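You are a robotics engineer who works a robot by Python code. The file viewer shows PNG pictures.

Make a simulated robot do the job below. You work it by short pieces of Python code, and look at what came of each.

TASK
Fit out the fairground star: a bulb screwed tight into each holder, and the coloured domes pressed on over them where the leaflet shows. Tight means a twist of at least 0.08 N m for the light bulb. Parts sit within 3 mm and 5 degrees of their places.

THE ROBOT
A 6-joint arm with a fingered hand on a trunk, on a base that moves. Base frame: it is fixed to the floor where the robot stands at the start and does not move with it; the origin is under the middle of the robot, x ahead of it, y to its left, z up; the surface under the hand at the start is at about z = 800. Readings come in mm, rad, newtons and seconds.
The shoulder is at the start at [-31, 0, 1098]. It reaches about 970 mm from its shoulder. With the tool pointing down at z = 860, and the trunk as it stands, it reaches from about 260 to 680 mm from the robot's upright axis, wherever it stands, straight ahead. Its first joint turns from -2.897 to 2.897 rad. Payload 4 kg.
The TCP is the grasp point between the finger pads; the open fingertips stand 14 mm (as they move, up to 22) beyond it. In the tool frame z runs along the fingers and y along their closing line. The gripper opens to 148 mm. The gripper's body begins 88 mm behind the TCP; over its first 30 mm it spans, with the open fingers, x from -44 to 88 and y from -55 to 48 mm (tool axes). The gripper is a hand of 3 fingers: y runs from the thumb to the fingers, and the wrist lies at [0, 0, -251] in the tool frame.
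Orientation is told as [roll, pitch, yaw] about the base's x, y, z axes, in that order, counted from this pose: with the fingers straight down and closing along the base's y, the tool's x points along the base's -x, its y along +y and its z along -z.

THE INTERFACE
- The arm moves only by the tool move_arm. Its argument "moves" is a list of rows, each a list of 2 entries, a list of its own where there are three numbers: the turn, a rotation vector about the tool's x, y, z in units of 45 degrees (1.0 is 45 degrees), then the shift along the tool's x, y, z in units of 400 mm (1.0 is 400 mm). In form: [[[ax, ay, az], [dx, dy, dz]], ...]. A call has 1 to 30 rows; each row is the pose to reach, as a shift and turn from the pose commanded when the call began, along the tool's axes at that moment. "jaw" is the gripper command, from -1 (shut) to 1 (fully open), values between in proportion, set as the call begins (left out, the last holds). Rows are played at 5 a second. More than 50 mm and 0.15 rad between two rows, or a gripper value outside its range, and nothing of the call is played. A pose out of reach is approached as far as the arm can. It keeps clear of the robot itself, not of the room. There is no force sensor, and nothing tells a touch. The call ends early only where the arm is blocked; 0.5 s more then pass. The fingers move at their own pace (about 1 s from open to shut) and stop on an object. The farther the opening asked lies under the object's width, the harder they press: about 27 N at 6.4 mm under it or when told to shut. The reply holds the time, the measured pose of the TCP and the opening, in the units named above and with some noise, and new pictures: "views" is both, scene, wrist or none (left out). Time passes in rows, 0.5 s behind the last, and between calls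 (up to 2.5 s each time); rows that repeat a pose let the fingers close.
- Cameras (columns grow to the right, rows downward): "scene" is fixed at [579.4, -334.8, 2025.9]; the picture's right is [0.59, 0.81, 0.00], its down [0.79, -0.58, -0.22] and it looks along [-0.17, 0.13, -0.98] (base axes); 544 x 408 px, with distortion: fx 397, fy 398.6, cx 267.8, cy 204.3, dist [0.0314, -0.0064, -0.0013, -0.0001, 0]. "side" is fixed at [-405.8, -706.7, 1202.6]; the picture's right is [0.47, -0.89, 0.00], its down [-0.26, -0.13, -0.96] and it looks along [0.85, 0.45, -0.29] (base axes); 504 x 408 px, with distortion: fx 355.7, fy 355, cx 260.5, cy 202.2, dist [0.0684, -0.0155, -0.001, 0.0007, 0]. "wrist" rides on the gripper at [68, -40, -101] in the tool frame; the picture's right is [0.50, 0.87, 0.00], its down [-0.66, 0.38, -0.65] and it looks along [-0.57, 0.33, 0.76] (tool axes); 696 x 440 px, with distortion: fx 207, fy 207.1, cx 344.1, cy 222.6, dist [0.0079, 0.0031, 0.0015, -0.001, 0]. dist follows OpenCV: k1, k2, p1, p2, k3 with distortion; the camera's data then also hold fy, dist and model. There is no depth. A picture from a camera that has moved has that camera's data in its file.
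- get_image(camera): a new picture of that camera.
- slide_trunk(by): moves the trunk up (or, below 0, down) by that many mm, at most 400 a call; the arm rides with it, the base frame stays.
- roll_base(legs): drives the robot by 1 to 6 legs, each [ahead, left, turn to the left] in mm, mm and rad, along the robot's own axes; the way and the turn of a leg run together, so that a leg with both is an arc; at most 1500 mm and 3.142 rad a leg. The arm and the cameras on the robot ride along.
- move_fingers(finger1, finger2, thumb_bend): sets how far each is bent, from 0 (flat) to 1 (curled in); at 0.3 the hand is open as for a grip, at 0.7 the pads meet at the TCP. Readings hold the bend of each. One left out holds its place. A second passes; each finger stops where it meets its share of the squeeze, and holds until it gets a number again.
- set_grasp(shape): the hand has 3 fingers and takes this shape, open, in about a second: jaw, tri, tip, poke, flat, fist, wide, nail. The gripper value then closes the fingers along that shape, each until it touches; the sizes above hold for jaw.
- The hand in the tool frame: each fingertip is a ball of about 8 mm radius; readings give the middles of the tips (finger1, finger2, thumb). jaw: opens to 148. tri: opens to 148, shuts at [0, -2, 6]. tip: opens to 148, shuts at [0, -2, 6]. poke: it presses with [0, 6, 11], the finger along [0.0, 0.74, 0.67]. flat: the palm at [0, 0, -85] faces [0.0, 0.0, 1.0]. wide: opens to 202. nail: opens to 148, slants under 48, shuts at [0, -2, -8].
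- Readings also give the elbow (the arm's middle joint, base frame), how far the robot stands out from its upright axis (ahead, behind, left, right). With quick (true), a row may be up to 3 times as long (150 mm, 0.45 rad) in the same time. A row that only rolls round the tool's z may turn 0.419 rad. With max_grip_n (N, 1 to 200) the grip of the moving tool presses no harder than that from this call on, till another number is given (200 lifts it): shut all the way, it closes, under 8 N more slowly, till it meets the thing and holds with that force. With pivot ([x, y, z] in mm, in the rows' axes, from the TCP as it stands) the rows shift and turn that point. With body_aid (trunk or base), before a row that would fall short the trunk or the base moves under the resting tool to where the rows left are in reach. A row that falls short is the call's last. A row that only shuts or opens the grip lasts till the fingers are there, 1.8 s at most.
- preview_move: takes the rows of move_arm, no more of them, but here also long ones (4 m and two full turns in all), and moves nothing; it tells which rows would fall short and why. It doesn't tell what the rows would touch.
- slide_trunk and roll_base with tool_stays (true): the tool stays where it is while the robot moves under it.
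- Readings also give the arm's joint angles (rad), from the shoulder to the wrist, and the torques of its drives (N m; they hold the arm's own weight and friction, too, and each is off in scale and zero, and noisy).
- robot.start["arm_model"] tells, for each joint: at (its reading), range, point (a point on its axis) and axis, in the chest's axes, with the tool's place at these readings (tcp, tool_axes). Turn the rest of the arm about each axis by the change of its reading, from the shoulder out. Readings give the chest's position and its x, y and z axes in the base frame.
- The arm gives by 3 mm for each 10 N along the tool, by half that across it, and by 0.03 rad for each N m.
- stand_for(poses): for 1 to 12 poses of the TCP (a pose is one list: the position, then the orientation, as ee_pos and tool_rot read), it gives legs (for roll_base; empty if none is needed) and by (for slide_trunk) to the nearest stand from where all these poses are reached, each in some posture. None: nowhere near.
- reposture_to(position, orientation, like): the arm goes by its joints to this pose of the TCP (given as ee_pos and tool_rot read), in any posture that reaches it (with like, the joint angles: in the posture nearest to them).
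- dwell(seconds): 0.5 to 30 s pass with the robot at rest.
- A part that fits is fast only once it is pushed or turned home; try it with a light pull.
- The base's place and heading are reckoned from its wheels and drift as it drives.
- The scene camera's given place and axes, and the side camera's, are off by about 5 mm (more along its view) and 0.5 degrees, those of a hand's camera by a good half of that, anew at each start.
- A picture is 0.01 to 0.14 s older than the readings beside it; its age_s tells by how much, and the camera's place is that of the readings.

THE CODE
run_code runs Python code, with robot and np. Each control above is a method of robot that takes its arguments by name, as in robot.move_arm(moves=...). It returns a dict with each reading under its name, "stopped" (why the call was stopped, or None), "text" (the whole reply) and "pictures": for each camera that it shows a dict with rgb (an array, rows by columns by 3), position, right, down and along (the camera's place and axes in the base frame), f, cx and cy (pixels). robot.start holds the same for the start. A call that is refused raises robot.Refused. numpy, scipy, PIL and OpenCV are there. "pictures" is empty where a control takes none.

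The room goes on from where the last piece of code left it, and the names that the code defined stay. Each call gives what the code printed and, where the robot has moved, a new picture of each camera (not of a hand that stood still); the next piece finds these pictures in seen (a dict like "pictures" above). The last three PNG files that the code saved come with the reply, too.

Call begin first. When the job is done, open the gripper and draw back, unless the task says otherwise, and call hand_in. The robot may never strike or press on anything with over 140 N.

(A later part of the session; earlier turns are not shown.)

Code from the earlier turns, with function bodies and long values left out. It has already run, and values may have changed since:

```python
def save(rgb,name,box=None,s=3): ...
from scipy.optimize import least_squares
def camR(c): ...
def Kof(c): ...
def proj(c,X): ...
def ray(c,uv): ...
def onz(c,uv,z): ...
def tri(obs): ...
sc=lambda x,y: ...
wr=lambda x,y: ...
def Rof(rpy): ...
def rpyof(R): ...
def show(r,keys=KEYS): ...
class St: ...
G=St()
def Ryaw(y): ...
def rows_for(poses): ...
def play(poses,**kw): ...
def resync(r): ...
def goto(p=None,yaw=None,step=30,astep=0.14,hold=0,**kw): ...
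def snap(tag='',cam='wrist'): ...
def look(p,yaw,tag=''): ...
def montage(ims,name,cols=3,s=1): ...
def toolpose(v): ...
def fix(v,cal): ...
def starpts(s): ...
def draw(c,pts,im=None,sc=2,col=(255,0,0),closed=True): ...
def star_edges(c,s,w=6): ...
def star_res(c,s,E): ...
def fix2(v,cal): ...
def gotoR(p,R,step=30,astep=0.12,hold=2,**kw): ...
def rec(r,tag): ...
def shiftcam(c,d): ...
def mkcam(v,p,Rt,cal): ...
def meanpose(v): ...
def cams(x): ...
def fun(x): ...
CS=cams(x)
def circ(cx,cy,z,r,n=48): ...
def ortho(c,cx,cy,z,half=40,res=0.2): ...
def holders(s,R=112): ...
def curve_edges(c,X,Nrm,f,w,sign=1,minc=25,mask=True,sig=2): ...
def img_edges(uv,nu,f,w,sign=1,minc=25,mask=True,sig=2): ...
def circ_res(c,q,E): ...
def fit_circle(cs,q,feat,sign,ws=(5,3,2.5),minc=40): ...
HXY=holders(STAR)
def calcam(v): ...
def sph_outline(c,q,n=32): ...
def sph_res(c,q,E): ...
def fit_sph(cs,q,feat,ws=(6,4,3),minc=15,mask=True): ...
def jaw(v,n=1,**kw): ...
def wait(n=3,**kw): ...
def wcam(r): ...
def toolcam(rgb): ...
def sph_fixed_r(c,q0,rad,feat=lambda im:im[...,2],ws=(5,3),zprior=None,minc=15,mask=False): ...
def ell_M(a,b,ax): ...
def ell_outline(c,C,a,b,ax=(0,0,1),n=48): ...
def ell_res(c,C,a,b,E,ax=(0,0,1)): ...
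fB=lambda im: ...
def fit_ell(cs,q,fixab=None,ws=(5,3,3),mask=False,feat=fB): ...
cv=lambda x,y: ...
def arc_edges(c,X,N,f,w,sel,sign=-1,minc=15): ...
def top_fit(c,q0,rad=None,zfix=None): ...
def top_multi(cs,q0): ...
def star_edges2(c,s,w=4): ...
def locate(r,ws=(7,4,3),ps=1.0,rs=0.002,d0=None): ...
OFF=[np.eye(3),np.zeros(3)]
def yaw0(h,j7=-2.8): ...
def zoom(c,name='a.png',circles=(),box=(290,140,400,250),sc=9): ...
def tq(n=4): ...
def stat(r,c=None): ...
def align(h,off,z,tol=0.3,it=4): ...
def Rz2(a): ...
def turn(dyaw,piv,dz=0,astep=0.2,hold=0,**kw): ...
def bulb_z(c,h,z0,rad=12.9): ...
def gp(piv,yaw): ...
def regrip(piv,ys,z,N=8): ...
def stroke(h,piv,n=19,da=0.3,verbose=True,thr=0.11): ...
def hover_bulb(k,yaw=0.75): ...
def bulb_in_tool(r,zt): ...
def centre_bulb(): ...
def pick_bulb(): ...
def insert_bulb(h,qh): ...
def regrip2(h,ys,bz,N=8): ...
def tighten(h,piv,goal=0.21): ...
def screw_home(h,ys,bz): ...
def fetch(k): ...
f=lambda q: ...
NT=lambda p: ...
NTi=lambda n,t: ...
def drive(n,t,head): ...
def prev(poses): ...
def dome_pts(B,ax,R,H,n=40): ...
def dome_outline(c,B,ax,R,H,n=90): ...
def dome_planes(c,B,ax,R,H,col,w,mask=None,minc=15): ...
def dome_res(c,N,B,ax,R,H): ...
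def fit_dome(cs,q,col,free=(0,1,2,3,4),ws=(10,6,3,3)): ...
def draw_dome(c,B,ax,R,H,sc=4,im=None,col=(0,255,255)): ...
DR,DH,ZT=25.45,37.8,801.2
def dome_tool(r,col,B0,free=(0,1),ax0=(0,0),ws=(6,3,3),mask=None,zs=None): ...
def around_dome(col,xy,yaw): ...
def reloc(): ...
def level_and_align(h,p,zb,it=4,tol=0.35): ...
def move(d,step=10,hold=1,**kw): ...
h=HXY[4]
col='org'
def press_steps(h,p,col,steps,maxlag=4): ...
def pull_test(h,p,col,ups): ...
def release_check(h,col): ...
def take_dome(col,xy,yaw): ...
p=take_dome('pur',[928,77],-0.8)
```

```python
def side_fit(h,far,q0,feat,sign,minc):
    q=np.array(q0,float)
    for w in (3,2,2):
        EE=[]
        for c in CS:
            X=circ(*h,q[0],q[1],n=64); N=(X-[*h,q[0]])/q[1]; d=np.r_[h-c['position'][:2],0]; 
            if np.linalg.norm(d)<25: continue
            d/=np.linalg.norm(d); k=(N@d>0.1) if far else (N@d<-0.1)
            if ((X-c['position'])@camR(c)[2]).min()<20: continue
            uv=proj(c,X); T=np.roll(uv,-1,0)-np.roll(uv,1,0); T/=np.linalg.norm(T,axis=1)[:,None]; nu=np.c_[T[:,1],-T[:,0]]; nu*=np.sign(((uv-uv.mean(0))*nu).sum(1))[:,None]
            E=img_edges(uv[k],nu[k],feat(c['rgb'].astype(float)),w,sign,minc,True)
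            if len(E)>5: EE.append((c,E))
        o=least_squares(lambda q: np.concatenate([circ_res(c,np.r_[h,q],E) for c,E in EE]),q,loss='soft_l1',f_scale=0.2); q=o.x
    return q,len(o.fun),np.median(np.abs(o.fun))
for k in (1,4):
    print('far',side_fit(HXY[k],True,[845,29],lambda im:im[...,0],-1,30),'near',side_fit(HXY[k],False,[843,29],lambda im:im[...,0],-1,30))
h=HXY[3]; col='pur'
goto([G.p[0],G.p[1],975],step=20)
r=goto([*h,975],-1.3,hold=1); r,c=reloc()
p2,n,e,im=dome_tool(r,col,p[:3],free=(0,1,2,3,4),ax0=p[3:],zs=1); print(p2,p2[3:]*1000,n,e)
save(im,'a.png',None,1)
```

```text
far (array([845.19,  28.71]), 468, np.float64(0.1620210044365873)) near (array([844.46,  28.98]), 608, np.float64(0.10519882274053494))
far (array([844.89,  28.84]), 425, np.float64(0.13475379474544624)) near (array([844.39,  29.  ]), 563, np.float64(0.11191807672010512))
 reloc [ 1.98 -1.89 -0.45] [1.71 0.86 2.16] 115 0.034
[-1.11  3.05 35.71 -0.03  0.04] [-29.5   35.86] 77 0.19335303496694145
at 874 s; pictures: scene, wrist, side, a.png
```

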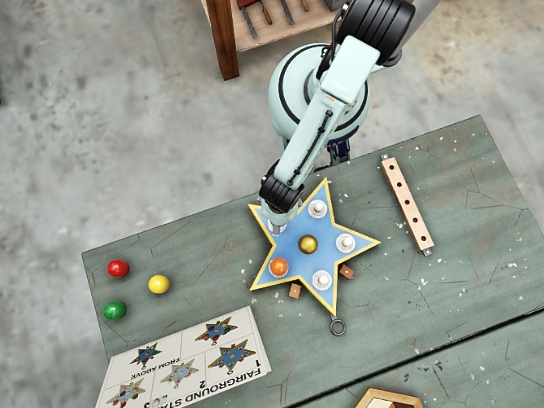

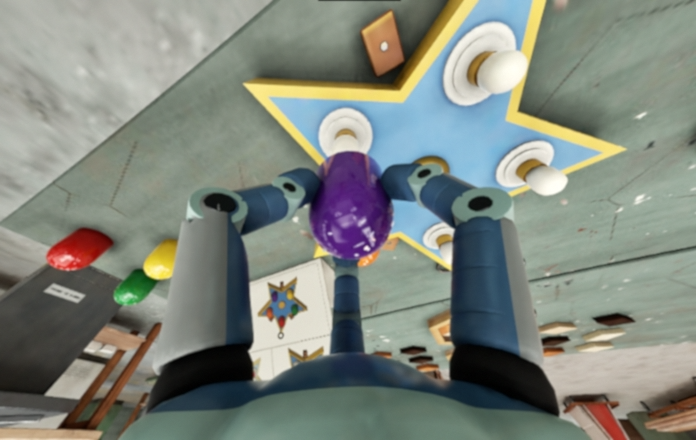

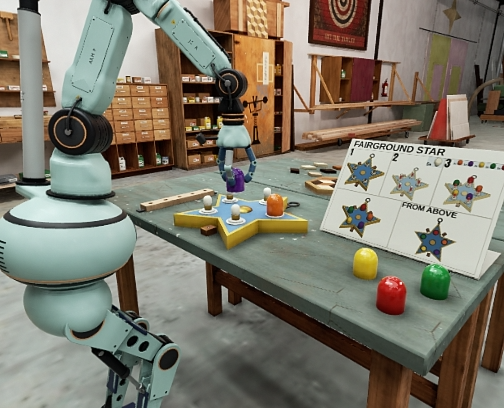

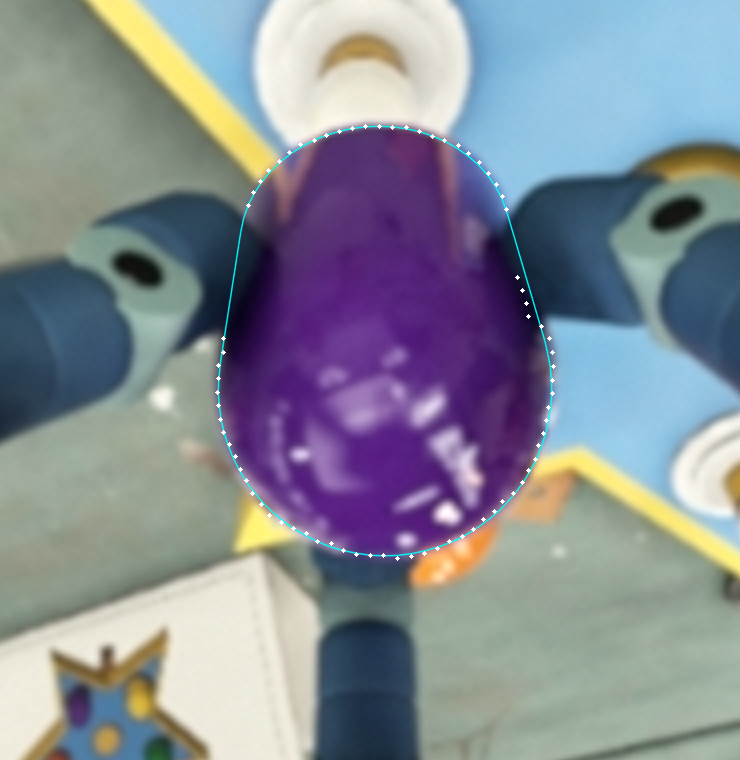

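```python
p=np.array([-0.4,2.6,34.7,-0.031,0.036])
def seat(h,p,col):
    r,c=level_and_align(h,p,905,it=3,tol=0.8)
    move([0,0,-49],step=7)
    r,c=level_and_align(h,p,855,tol=0.45)
    return press_steps(h,p,col,[2.5,2.5,2,2,2,1.5,1.5,1.5,1.5,1,1],maxlag=5.5)
lag,B=seat(h,p,col)
```

```text
err [ -2.24   0.06 -32.22] tilt mrad [-19. -41.   0.] n 115
 err [ 0.24  1.78 -1.79] tilt mrad [-3. -5.  0.] n 120
 err [-0.82 -0.73 -0.56] tilt mrad [-2. -5.  0.] n 121
 err [ 0.5   0.44 -2.3 ] tilt mrad [-2. -5.  0.] n 116
 err [-0.67  0.07  0.54] tilt mrad [-2. -5.  0.] n 116
 err [-0.68  0.07  0.52] tilt mrad [-2. -5.  0.] n 117
 err [-0.69  0.07 -0.45] tilt mrad [-2. -5.  0.] n 116
 op 45.0 dtq [ 0.51 -0.19  0.17  0.21  0.07 -0.11 -0.01] lag -0.7 rigid [ -0.8   1.1 852.2] seen [ -0.3   0.9 851.5] p [-0.8  3.  35.4] [-40.  20.]
 op 45.0 dtq [-0.01  0.23 -0.1   0.2   0.06 -0.1  -0.04] lag 0.1 rigid [ -1.    1.2 850.5] seen [ -0.4   1.1 850. ] p [-0.7  3.2 35.2] [-36.  14.]
 op 45.0 dtq [-0.14 -0.45 -0.13  0.41 -0.01 -0.09  0.03] lag -0.8 rigid [ -1.4   0.8 847.6] seen [ -1.   0. 847.] p [-1.2  2.7 35.3] [-25.  26.]
 op 44.7 dtq [ 0.44 -0.42  0.    0.45 -0.1   0.08  0.03] lag -0.4 rigid [ -0.7   0.4 846. ] seen [ -0.6  -0.8 845.3] p [-1.6  2.3 35.4] [-23.  40.]
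 op 44.7 dtq [-0.24  0.34  0.04  0.58 -0.14  0.12  0.02] lag 1.4 rigid [ -0.7   0.4 845.8] seen [ -0.6  -0.6 845.4] p [-1.4  2.4 35.1] [-25.  34.]
 op 45.4 dtq [ 0.6   2.4  -0.13  1.49 -0.37  0.31  0.  ] lag 2.1 rigid [  0.1  -0.  845. ] seen [ -0.2  -0.7 844.8] p [-1.   2.2 34.9] [-36.  53.]
 op 45.4 dtq [-0.42  3.92  0.07  1.35 -0.14 -0.22  0.07] lag 3.2 rigid [  0.3  -0.2 844.6] seen [ -0.1  -0.7 844.6] p [-0.8  2.1 34.6] [-42.  61.]
 op 45.2 dtq [ 0.41  4.27 -0.25  2.74 -0.15  0.17  0.01] lag 4.4 rigid [  0.2  -0.2 844.3] seen [ -0.2  -1.  844.7] p [-1.1  2.  34.3] [-38.  63.]
 op 45.3 dtq [ 0.72  5.2   0.05  3.36 -0.21  0.2   0.01] lag 5.7 rigid [  0.1  -0.2 844.1] seen [ -0.   -0.8 844.6] p [-1.   2.3 34.2] [-43.  60.]
at 889 s; pictures: scene, wrist, side, a.png
```

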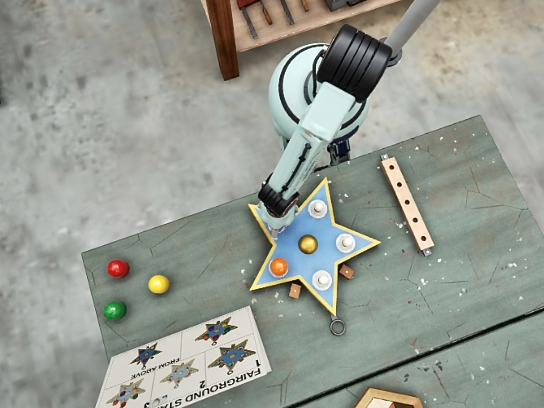

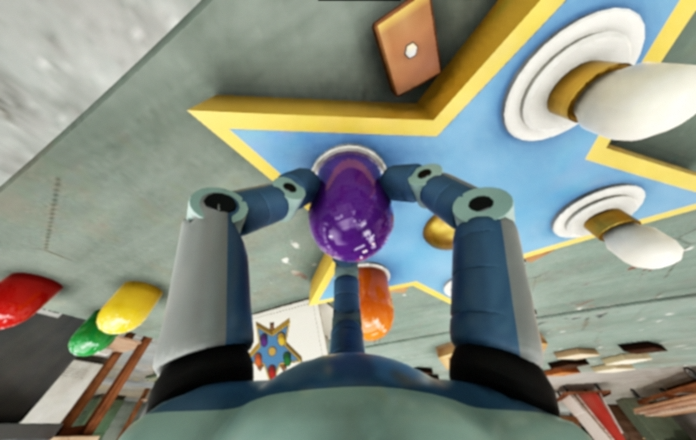

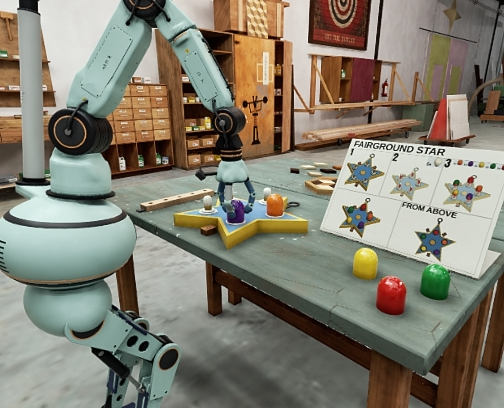

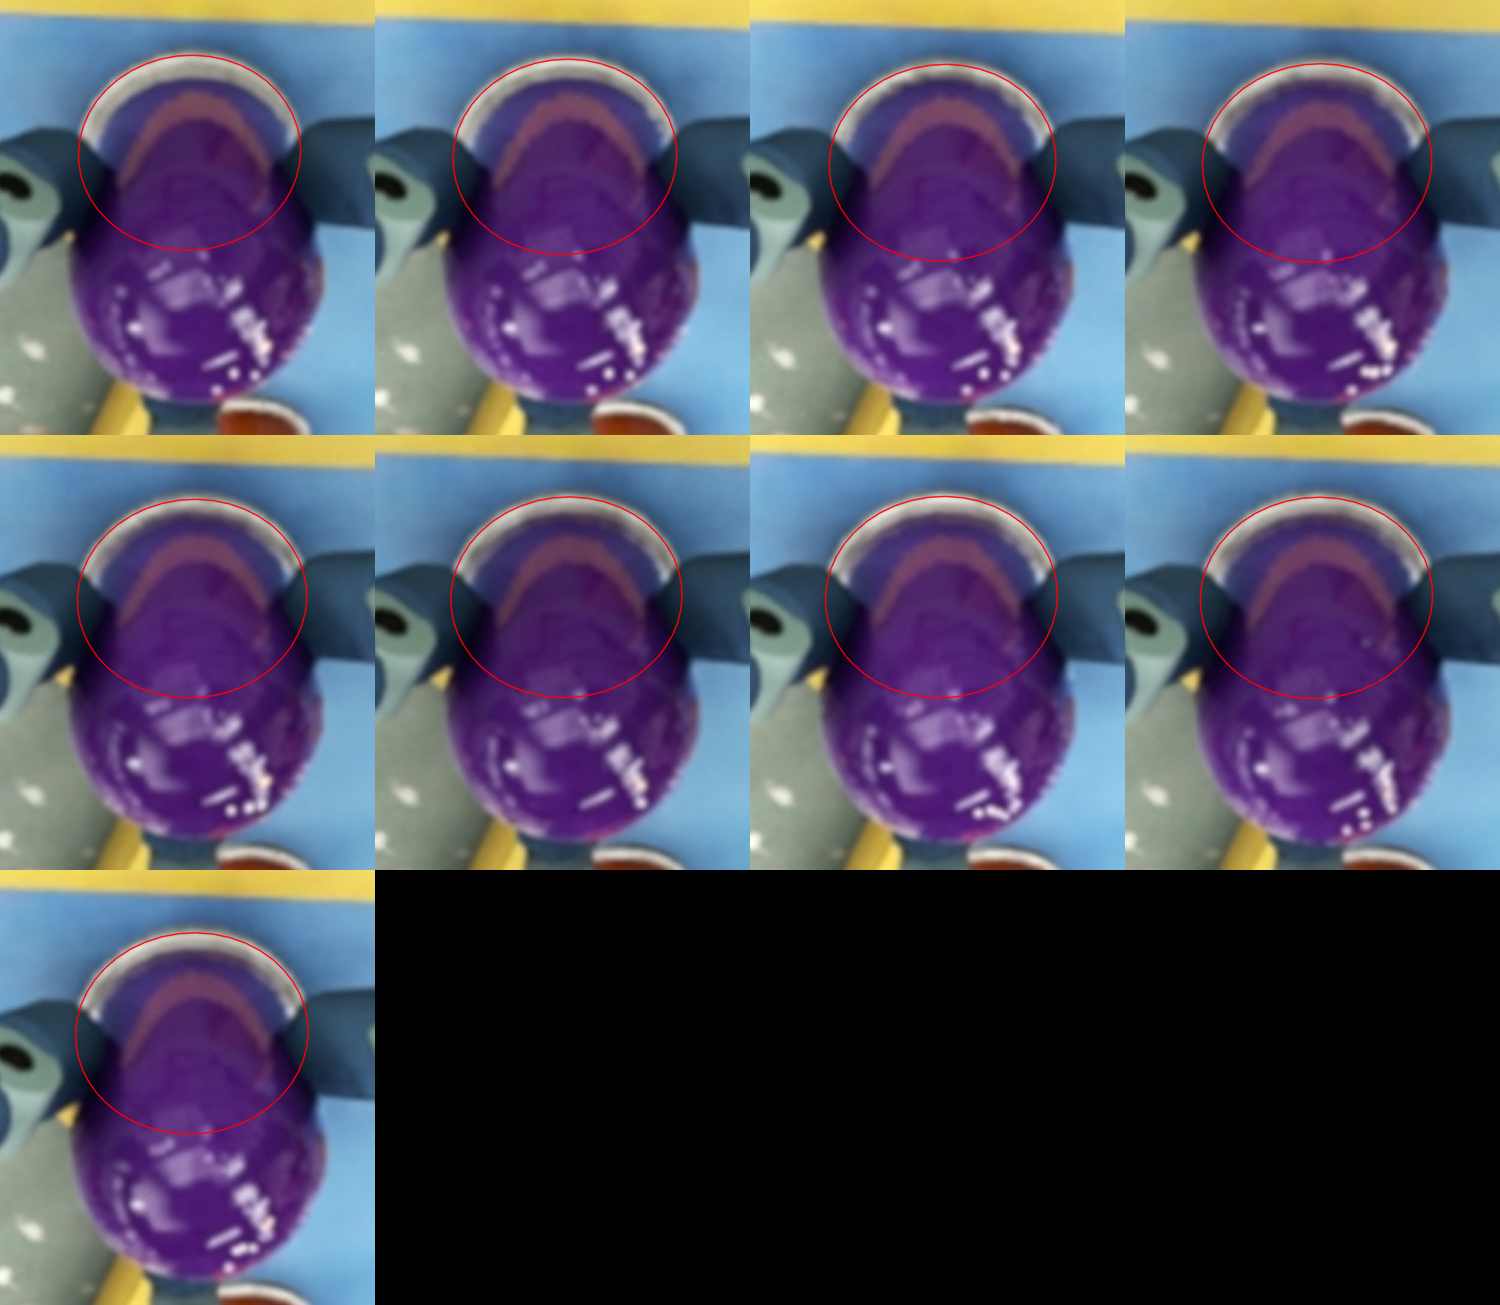

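```python
move([0,0,-1]); print(G.last['joint torques'])
pull_test(h,p,col,[6.3,1,1])
move([0,0,-5.5],step=2); print(G.last['joint torques']); move([0,0,3.8],step=2)
release_check(h,col)
```

```text
[1.57, -8.31, -0.39, -1.35, -0.25, 0.24, 0.03]
 up 6.3 op 45.2 tq [  2.65 -13.3   -0.41  -4.21  -0.55   0.09   0.08] rigid [ -0.2  -0.4 844.8] seen [  0.1  -0.8 844.5]
 up 1 op 45.0 tq [  2.4  -13.97  -0.34  -3.64  -0.54   0.77   0.13] rigid [ -0.3  -0.2 845. ] seen [  0.1  -0.6 844.7]
 up 1 op 44.2 tq [  2.97 -15.44  -0.36  -4.86  -0.52   0.22   0.1 ] rigid [ -0.4  -0.3 845.3] seen [  0.1  -0.6 844.6]
[1.53, -9.36, -0.35, -1.96, -0.45, 0.47, 0.1]
 free tq [1.2, -15.05, -0.46, -5.73, -0.07, 0.12, 0.06]
 dome [ 0.72 -0.49  0.24] 179 0.24339512360251092
at 900 s; pictures: scene, wrist, side, b.png
```

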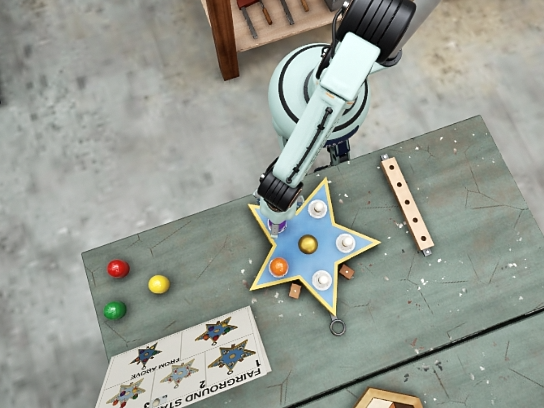

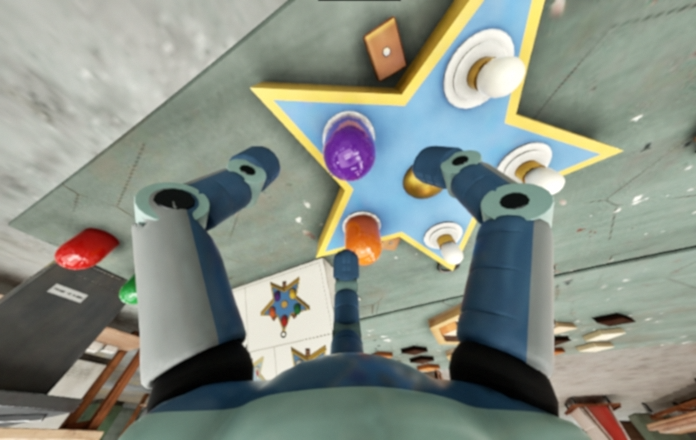

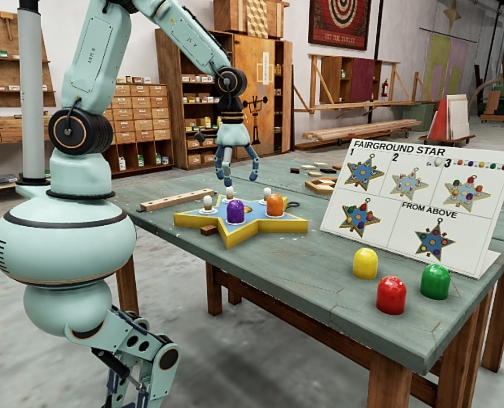

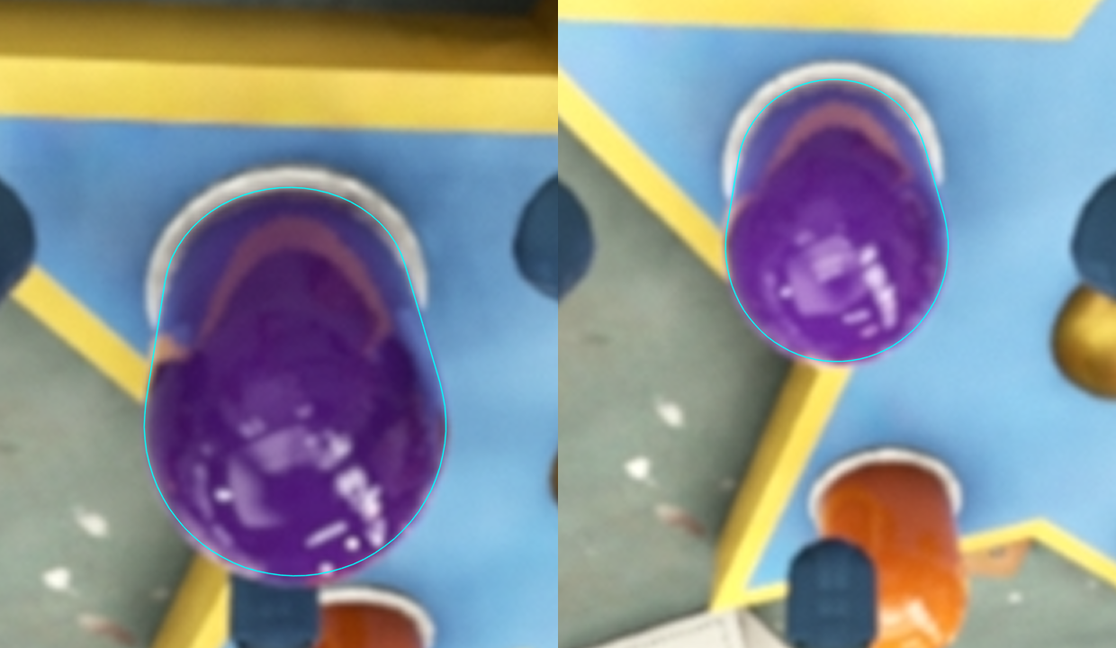

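```python
def lever():
    r=G.last; b=r['robot x, y, heading']; sh=np.array(b[:2])+Rz2(b[2])@[-31,0]; return np.linalg.norm(np.array(r['ee_pos'][:2])-sh)/1000
def pull_until(h,t0,z0,F=4,maxup=4.5):
    up=0
    while up<maxup:
        r=move([0,0,0.75],views='wrist'); up+=0.75; c=locate(r,rs=0.004); t=tq(2); f=(t0[1]-t[1])/lever()
        print(f"  up {up:.1f} pull {f:.1f} N  hand rose {c['tp'][2]-z0:.2f}")
        if f>F or c['tp'][2]-z0>2: break
    return up,f,c['tp'][2]-z0
def check_fast(h,col,yaw):
    jaw(0.2); goto([h[0]-OFF[1][0],h[1]-OFF[1][1],960],yaw)
    tgt=np.r_[h-(Ryaw(yaw)@[0,1.,0])[:2],879.5]
    r=wait(1,views='wrist'); c=locate(r); goto(G.p+np.r_[(tgt-c['tp'])[:2],0]); goto(G.p+[0,0,tgt[2]-c['tp'][2]],step=12,hold=1)
    for i in range(2):
        r=wait(1,views='wrist'); c=locate(r); goto(G.p+0.85*(tgt-c['tp']),hold=1)
    t0=tq(3); r=jaw(-1,2,max_grip_n=18,views='wrist'); c=locate(r); print(' free',t0,'gripped',r['joint torques'])
    up,f,rise=pull_until(h,t0,c['tp'][2])
    move([0,0,-up-3.5],step=2); print(G.last['joint torques']); move([0,0,3.5],step=2)
    release_check(h,col)
check_fast(HXY[3],'pur',-1.3)
```

```text
free [  1.16 -15.38  -0.31  -5.76  -0.06   0.14   0.04] gripped [1.39, -16.31, -0.32, -6.56, 0.03, -0.05, 0.06]
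  up 0.8 pull 4.5 N  hand rose -0.01
[0.88, -12.93, -0.45, -4.79, 0.01, -0.18, 0.01]
 free tq [1.39, -15.44, -0.27, -5.73, -0.08, 0.11, 0.06]
 dome [ 0.8  -0.54 -0.07] 179 0.2775055733605356
at 915 s; pictures: scene, wrist, side, b.png
```

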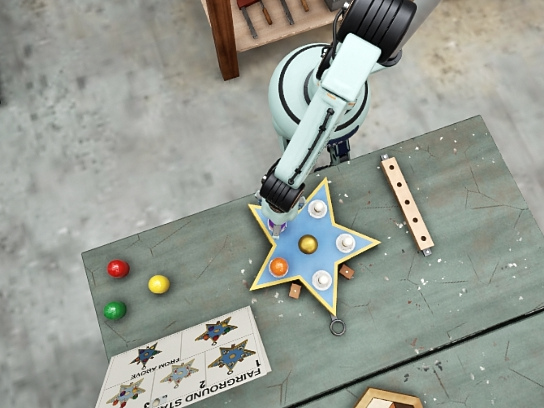

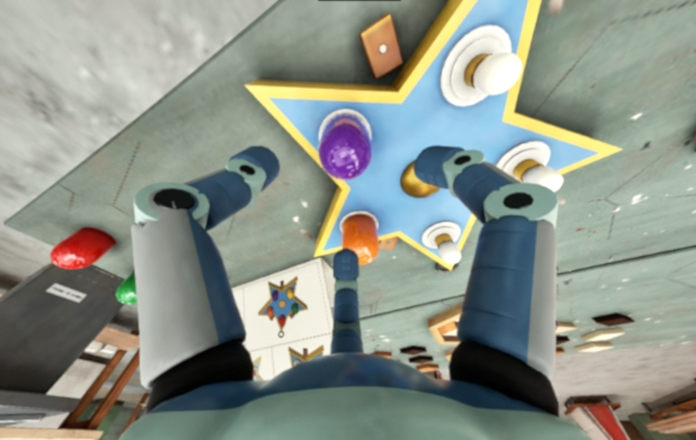

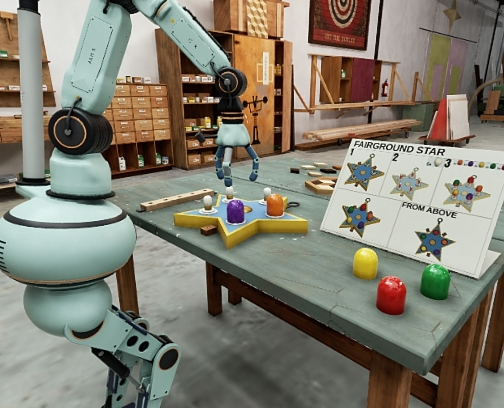

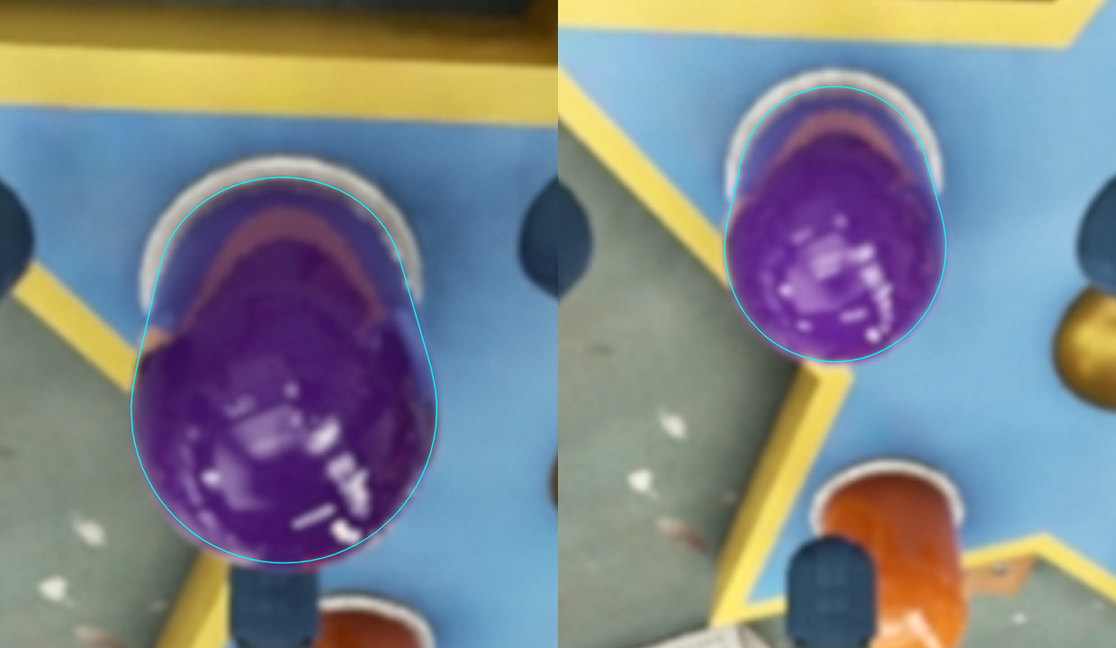

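```python
goto([*NTi(560,200),1010],-0.8,hold=1)
drive(140,233,-0.257)
drive(140,-190,-0.293)
r,c=reloc()
```

```text
base [205.2, 181.0, -0.257] [144.  232.7] None [530.5, 47.9, 1010.1] [0.001, -0.005, -0.805]
base [82.8, -201.5, -0.294] [ 137.6 -168.9] None [405.3, -347.3, 1010.5] [0.0, -0.003, -0.841]
 reloc [ 1.97 -1.32 -0.3 ] [-2.27 -1.7   3.5 ] 148 0.031
at 926 s; pictures: scene, wrist, side
```

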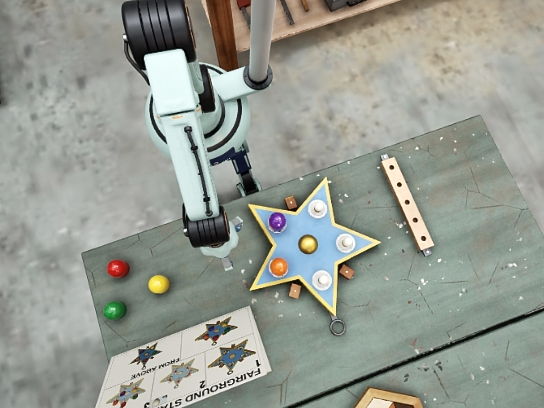

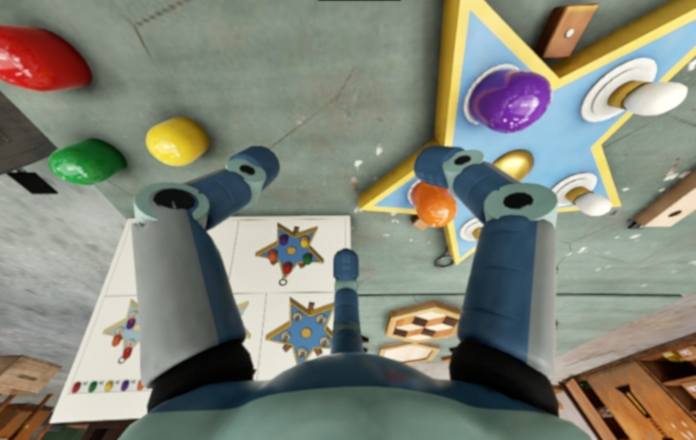

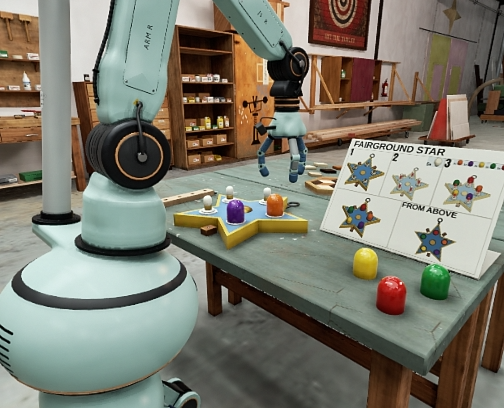

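```python
r=goto([300,-580,980],-0.8,hold=3,views='wrist'); c=wcam(r); DP={}
im=None
for col,xy in (('yel',[368,-575]),('grn',[355,-717]),('red',[260,-646])):
    q,n,e=fit_dome([c],[*xy,ZT,DR,DH],col,free=(0,1),ws=(10,6,3)); print(col,q,n,e); DP[col]=q[:2]
    im=draw_dome(c,q[:3],(0,0,1),DR,DH,sc=2,im=im)
save(im,'c.png',None,1)
goto([*DP['yel'],950],-0.8)
p=take_dome('yel',DP['yel'],-0.8)
```

```text
yel [ 360.82 -570.49  801.2    25.45   37.8 ] 90 0.2306482958273559
grn [ 345.35 -712.89  801.2    25.45   37.8 ] 41 0.32539688842957304
red [ 250.24 -641.6   801.2    25.45   37.8 ] 90 0.35378832002940364
 dome at [ 360.88 -569.64] 90 0.1273426394808279
 in tool [-0.56  1.03 33.31] 90 0.13 corr [ 0.62 -0.17  1.69]
 in tool [ 0.18  0.86 34.74] 90 0.14 corr [-0.01  0.24  0.26]
 before [ 0.06  0.84 34.73] [ 7. -0.]
opening: 45.5 | fingertips: [[28.4, 15.8, 5.4], [-25.9, 15.1, 5.5], [-0.3, -27.6, 4.6]] | joint torques: [1.22, -19.61, -0.41, -6.3, -0.06, 0.14, 0.05]
opening: 45.3 | fingertips: [[28.4, 15.8, 5.4], [-25.9, 15.1, 5.5], [-0.3, -27.6, 4.6]] | joint torques: [0.73, -18.8, -0.25, -6.77, -0.07, 0.18, 0.07]
 held [ 0.77  2.05 34.8 ] [-21.  23.] 88 0.12248943728333472
at 938 s; pictures: scene, wrist, side, c.png, a.png
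```

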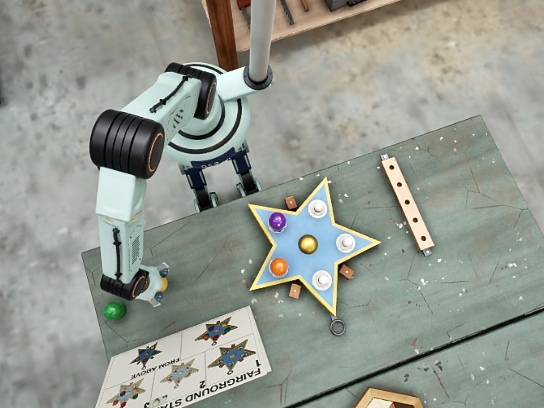

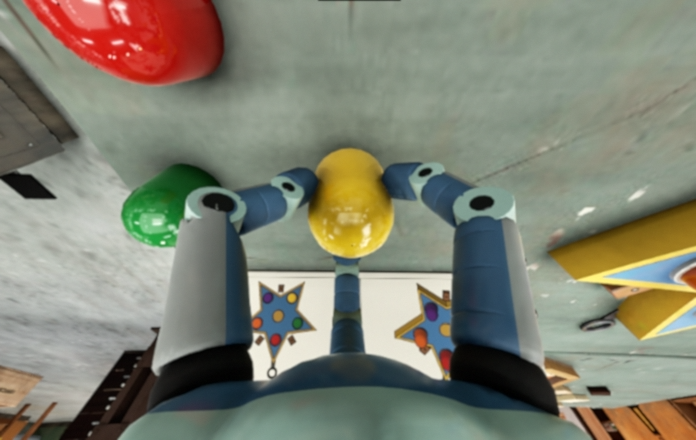

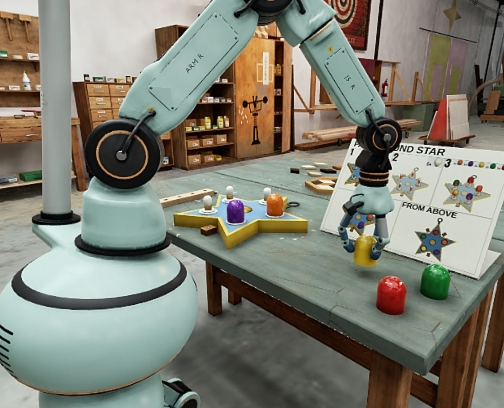

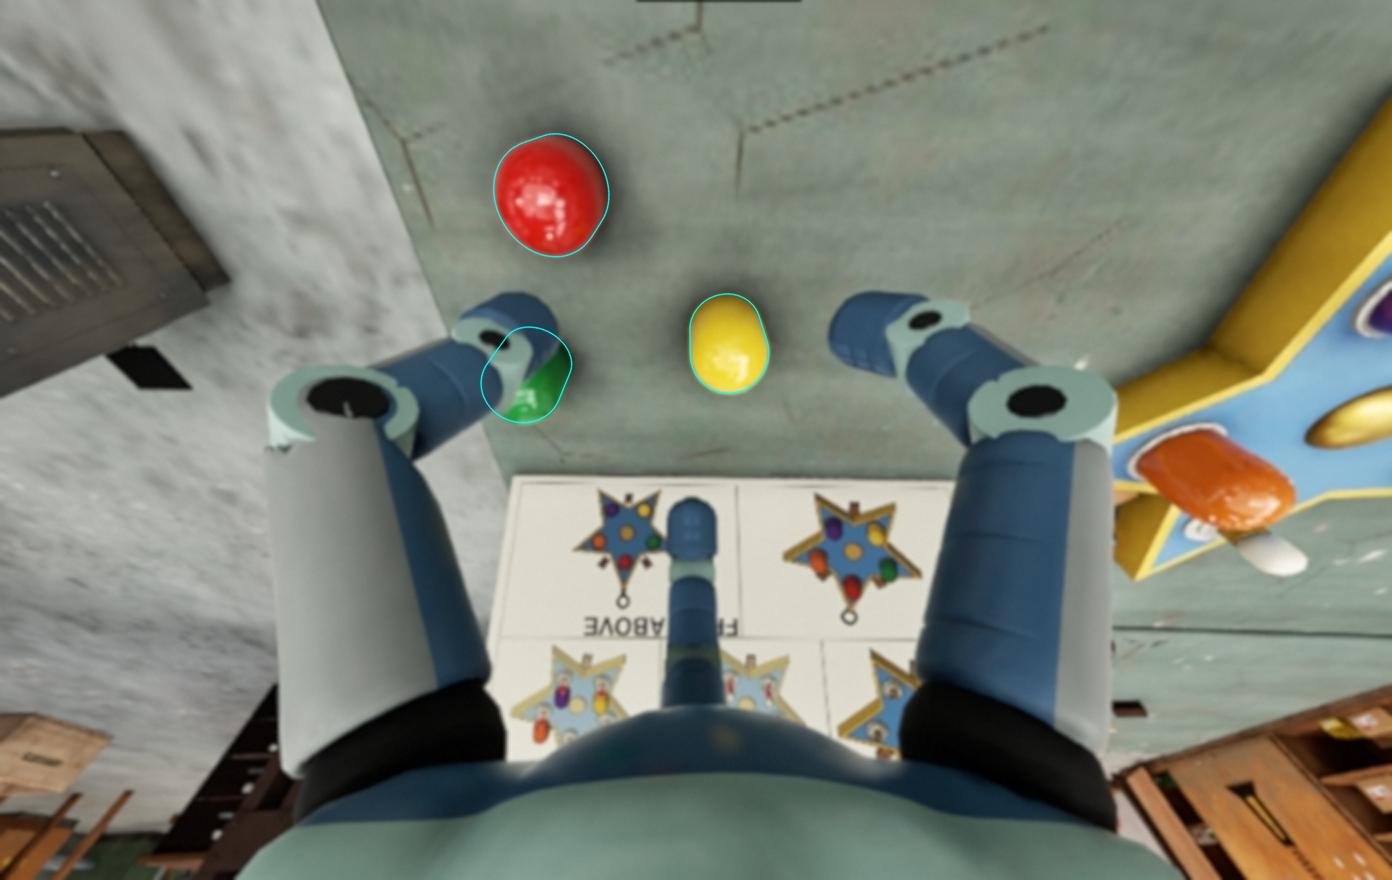

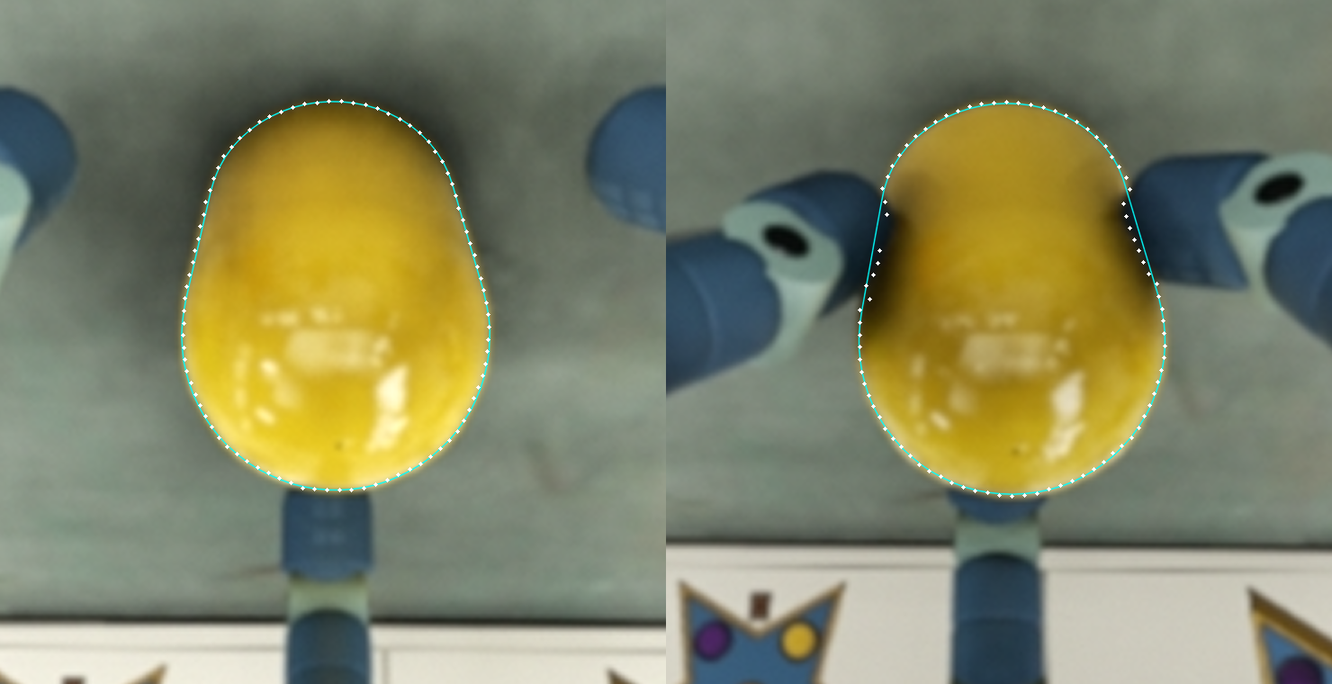

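```python
h=HXY[2]; col='yel'
def carry(h,yaw=-0.8):
    goto([G.p[0],G.p[1],985],step=20)
    r=goto([*h,985],yaw,hold=1); r,c=reloc()
    p2,n,e,im=dome_tool(r,col,p[:3],free=(0,1,2,3,4),ax0=p[3:],zs=1); print(p2[:3],p2[3:]*1000,n,e)
    return p2
p2=carry(h)
if np.linalg.norm(p2[:3]-p[:3])<2:
    p=0.65*p+0.35*p2
    lag,B=seat(h,p,col)
```

```text
reloc [ 1.25 -0.07  0.31] [ 1.52 -0.24  3.16] 125 0.031
[-0.21  2.93 35.91] [-41.89  15.73] 86 0.2629942818850708
 err [ -4.13   0.72 -43.52] tilt mrad [-12. -38.   0.] n 127
 err [ 0.09 -0.79 -2.91] tilt mrad [-2.  1.  0.] n 131
 err [-0.75 -0.29  0.23] tilt mrad [-2.  1.  0.] n 138
 err [1.87 0.15 1.35] tilt mrad [-2.  1.  0.] n 146
 err [-0.2  -0.21 -0.06] tilt mrad [-1.  1.  0.] n 150
 op 45.2 dtq [-0.01 -0.13  0.05  0.09  0.   -0.06  0.01] lag 0.5 rigid [  0.4   0.2 853. ] seen [  3.6   4.6 851.2] p [ 1.4  7.6 37.1] [-125.  -88.]
 op 45.2 dtq [ 0.03 -0.35 -0.02  0.17 -0.03 -0.08  0.04] lag -0.2 rigid [  0.4   0.1 849.8] seen [  0.6   0.8 848.9] p [ 0.8  2.9 36.1] [-71.  17.]
 op 45.2 dtq [-0.06 -0.48  0.04  0.07 -0.01 -0.05  0.02] lag 0.7 rigid [  0.4   0.1 848.7] seen [  0.3  -0.1 847.4] p [ 0.5  2.2 36.5] [-73.  47.]
 op 45.2 dtq [ 0.1  -0.47 -0.01  0.17 -0.05 -0.13  0.04] lag 0.5 rigid [  0.2   0.1 846.5] seen [  0.3  -0.1 845.3] p [ 0.3  2.3 36.4] [-67.  42.]
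 op 45.2 dtq [-0.13  0.86  0.21  0.33  0.21 -0.16  0.02] lag 1.4 rigid [  0.7   0.6 845.4] seen [  0.5   2.2 844.3] p [ 1.7  3.4 36.3] [-124.   20.]
 op 45.3 dtq [-0.84  1.53  0.06  0.59  0.29 -0.47  0.  ] lag 2.2 rigid [  0.6   0.3 844.7] seen [ -0.4   4.8 843.5] p [ 4.3  4.8 36.3] [-223.   -4.]
 op 45.4 dtq [ 0.3   3.23  0.14  1.76  0.03 -0.3   0.06] lag 3.4 rigid [  0.5   0.2 844.5] seen [ -0.5   4.3 843.3] p [ 4.1  4.5 36.3] [-224.   12.]
 op 45.4 dtq [-0.26  3.98  0.29  1.73  0.16 -0.65  0.09] lag 4.8 rigid [  0.5   0.2 844.3] seen [ -0.1   1.6 843.8] p [ 1.9  2.8 35.6] [-138.   34.]
 op 45.5 dtq [-0.3   5.12  0.03  1.9   0.23 -0.75  0.11] lag 6.1 rigid [  0.6   0.3 844.1] seen [ -0.2   2.  843.8] p [ 2.2  3.  35.4] [-143.   27.]
at 957 s; pictures: scene, wrist, side, a.png
```

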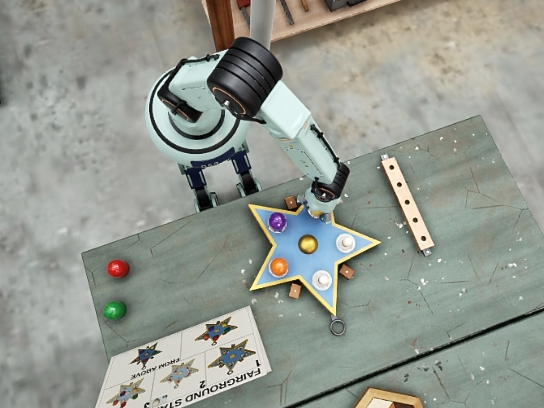

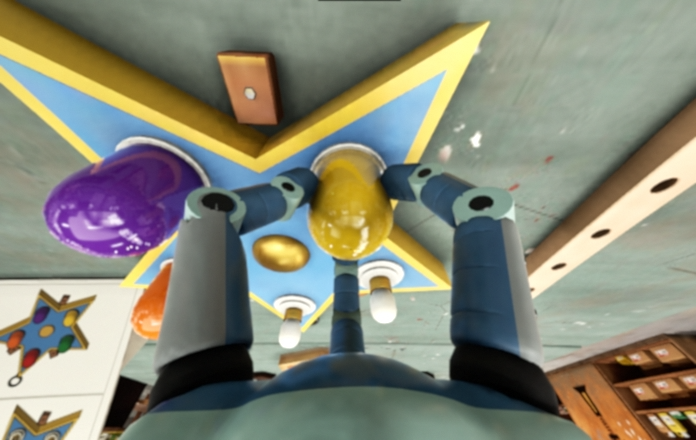

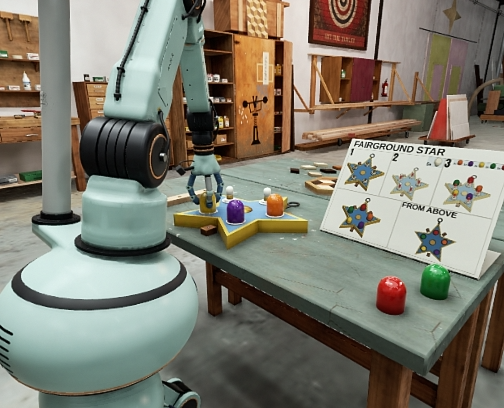

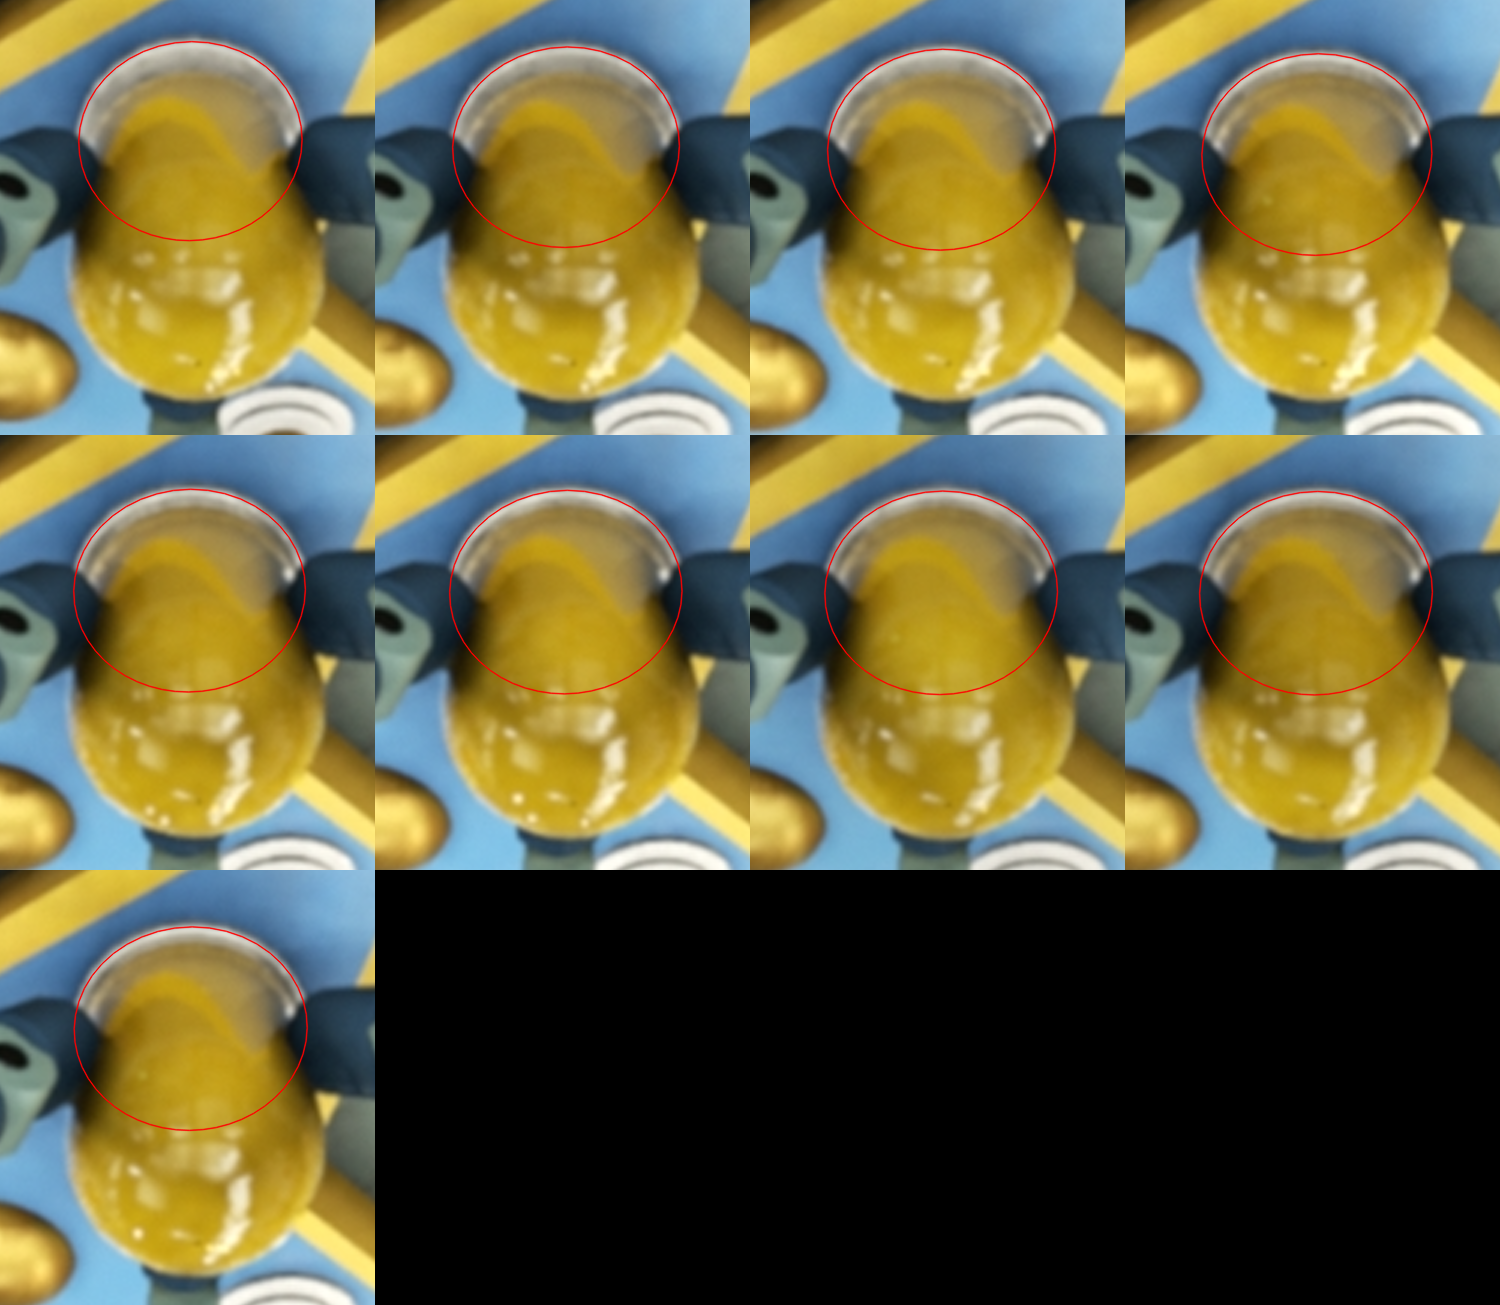

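```python
def finish(h,col,lag,t_free):
    move([0,0,-1]); print(G.last['joint torques'])
    r=move([0,0,lag+0.5],step=2,views='wrist'); c=locate(r,rs=0.004)
    up,f,rise=pull_until(h,t_free,c['tp'][2],F=3.5)
    move([0,0,-up-3.5],step=2); print(G.last['joint torques']); move([0,0,3.7],step=2)
    release_check(h,col)
    return f,rise
t_free=np.array(G.last['joint torques'])-[-0.3,5.12,0.03,1.9,0.23,-0.75,0.11]-[0,0.3,0,0,0,0,0]; print(t_free)
print(finish(h,col,lag,t_free))
```

```text
[ -1.48 -16.33  -0.41  -6.07  -0.06   0.15   0.03]
[-1.22, -8.77, -0.7, -2.75, 0.17, -0.27, 0.08]
  up 0.8 pull 1.0 N  hand rose 0.12
  up 1.5 pull 3.6 N  hand rose 0.30
[-1.13, -12.25, -0.44, -4.45, 0.02, -0.18, 0.09]
 free tq [-1.52, -16.34, -0.24, -5.96, -0.03, 0.13, 0.07]
 dome [-0.92  0.45  1.94] 174 0.4615098431834639
(np.float64(3.5862228619242225), np.float64(0.29548103076342613))
at 967 s; pictures: scene, wrist, side, b.png
```

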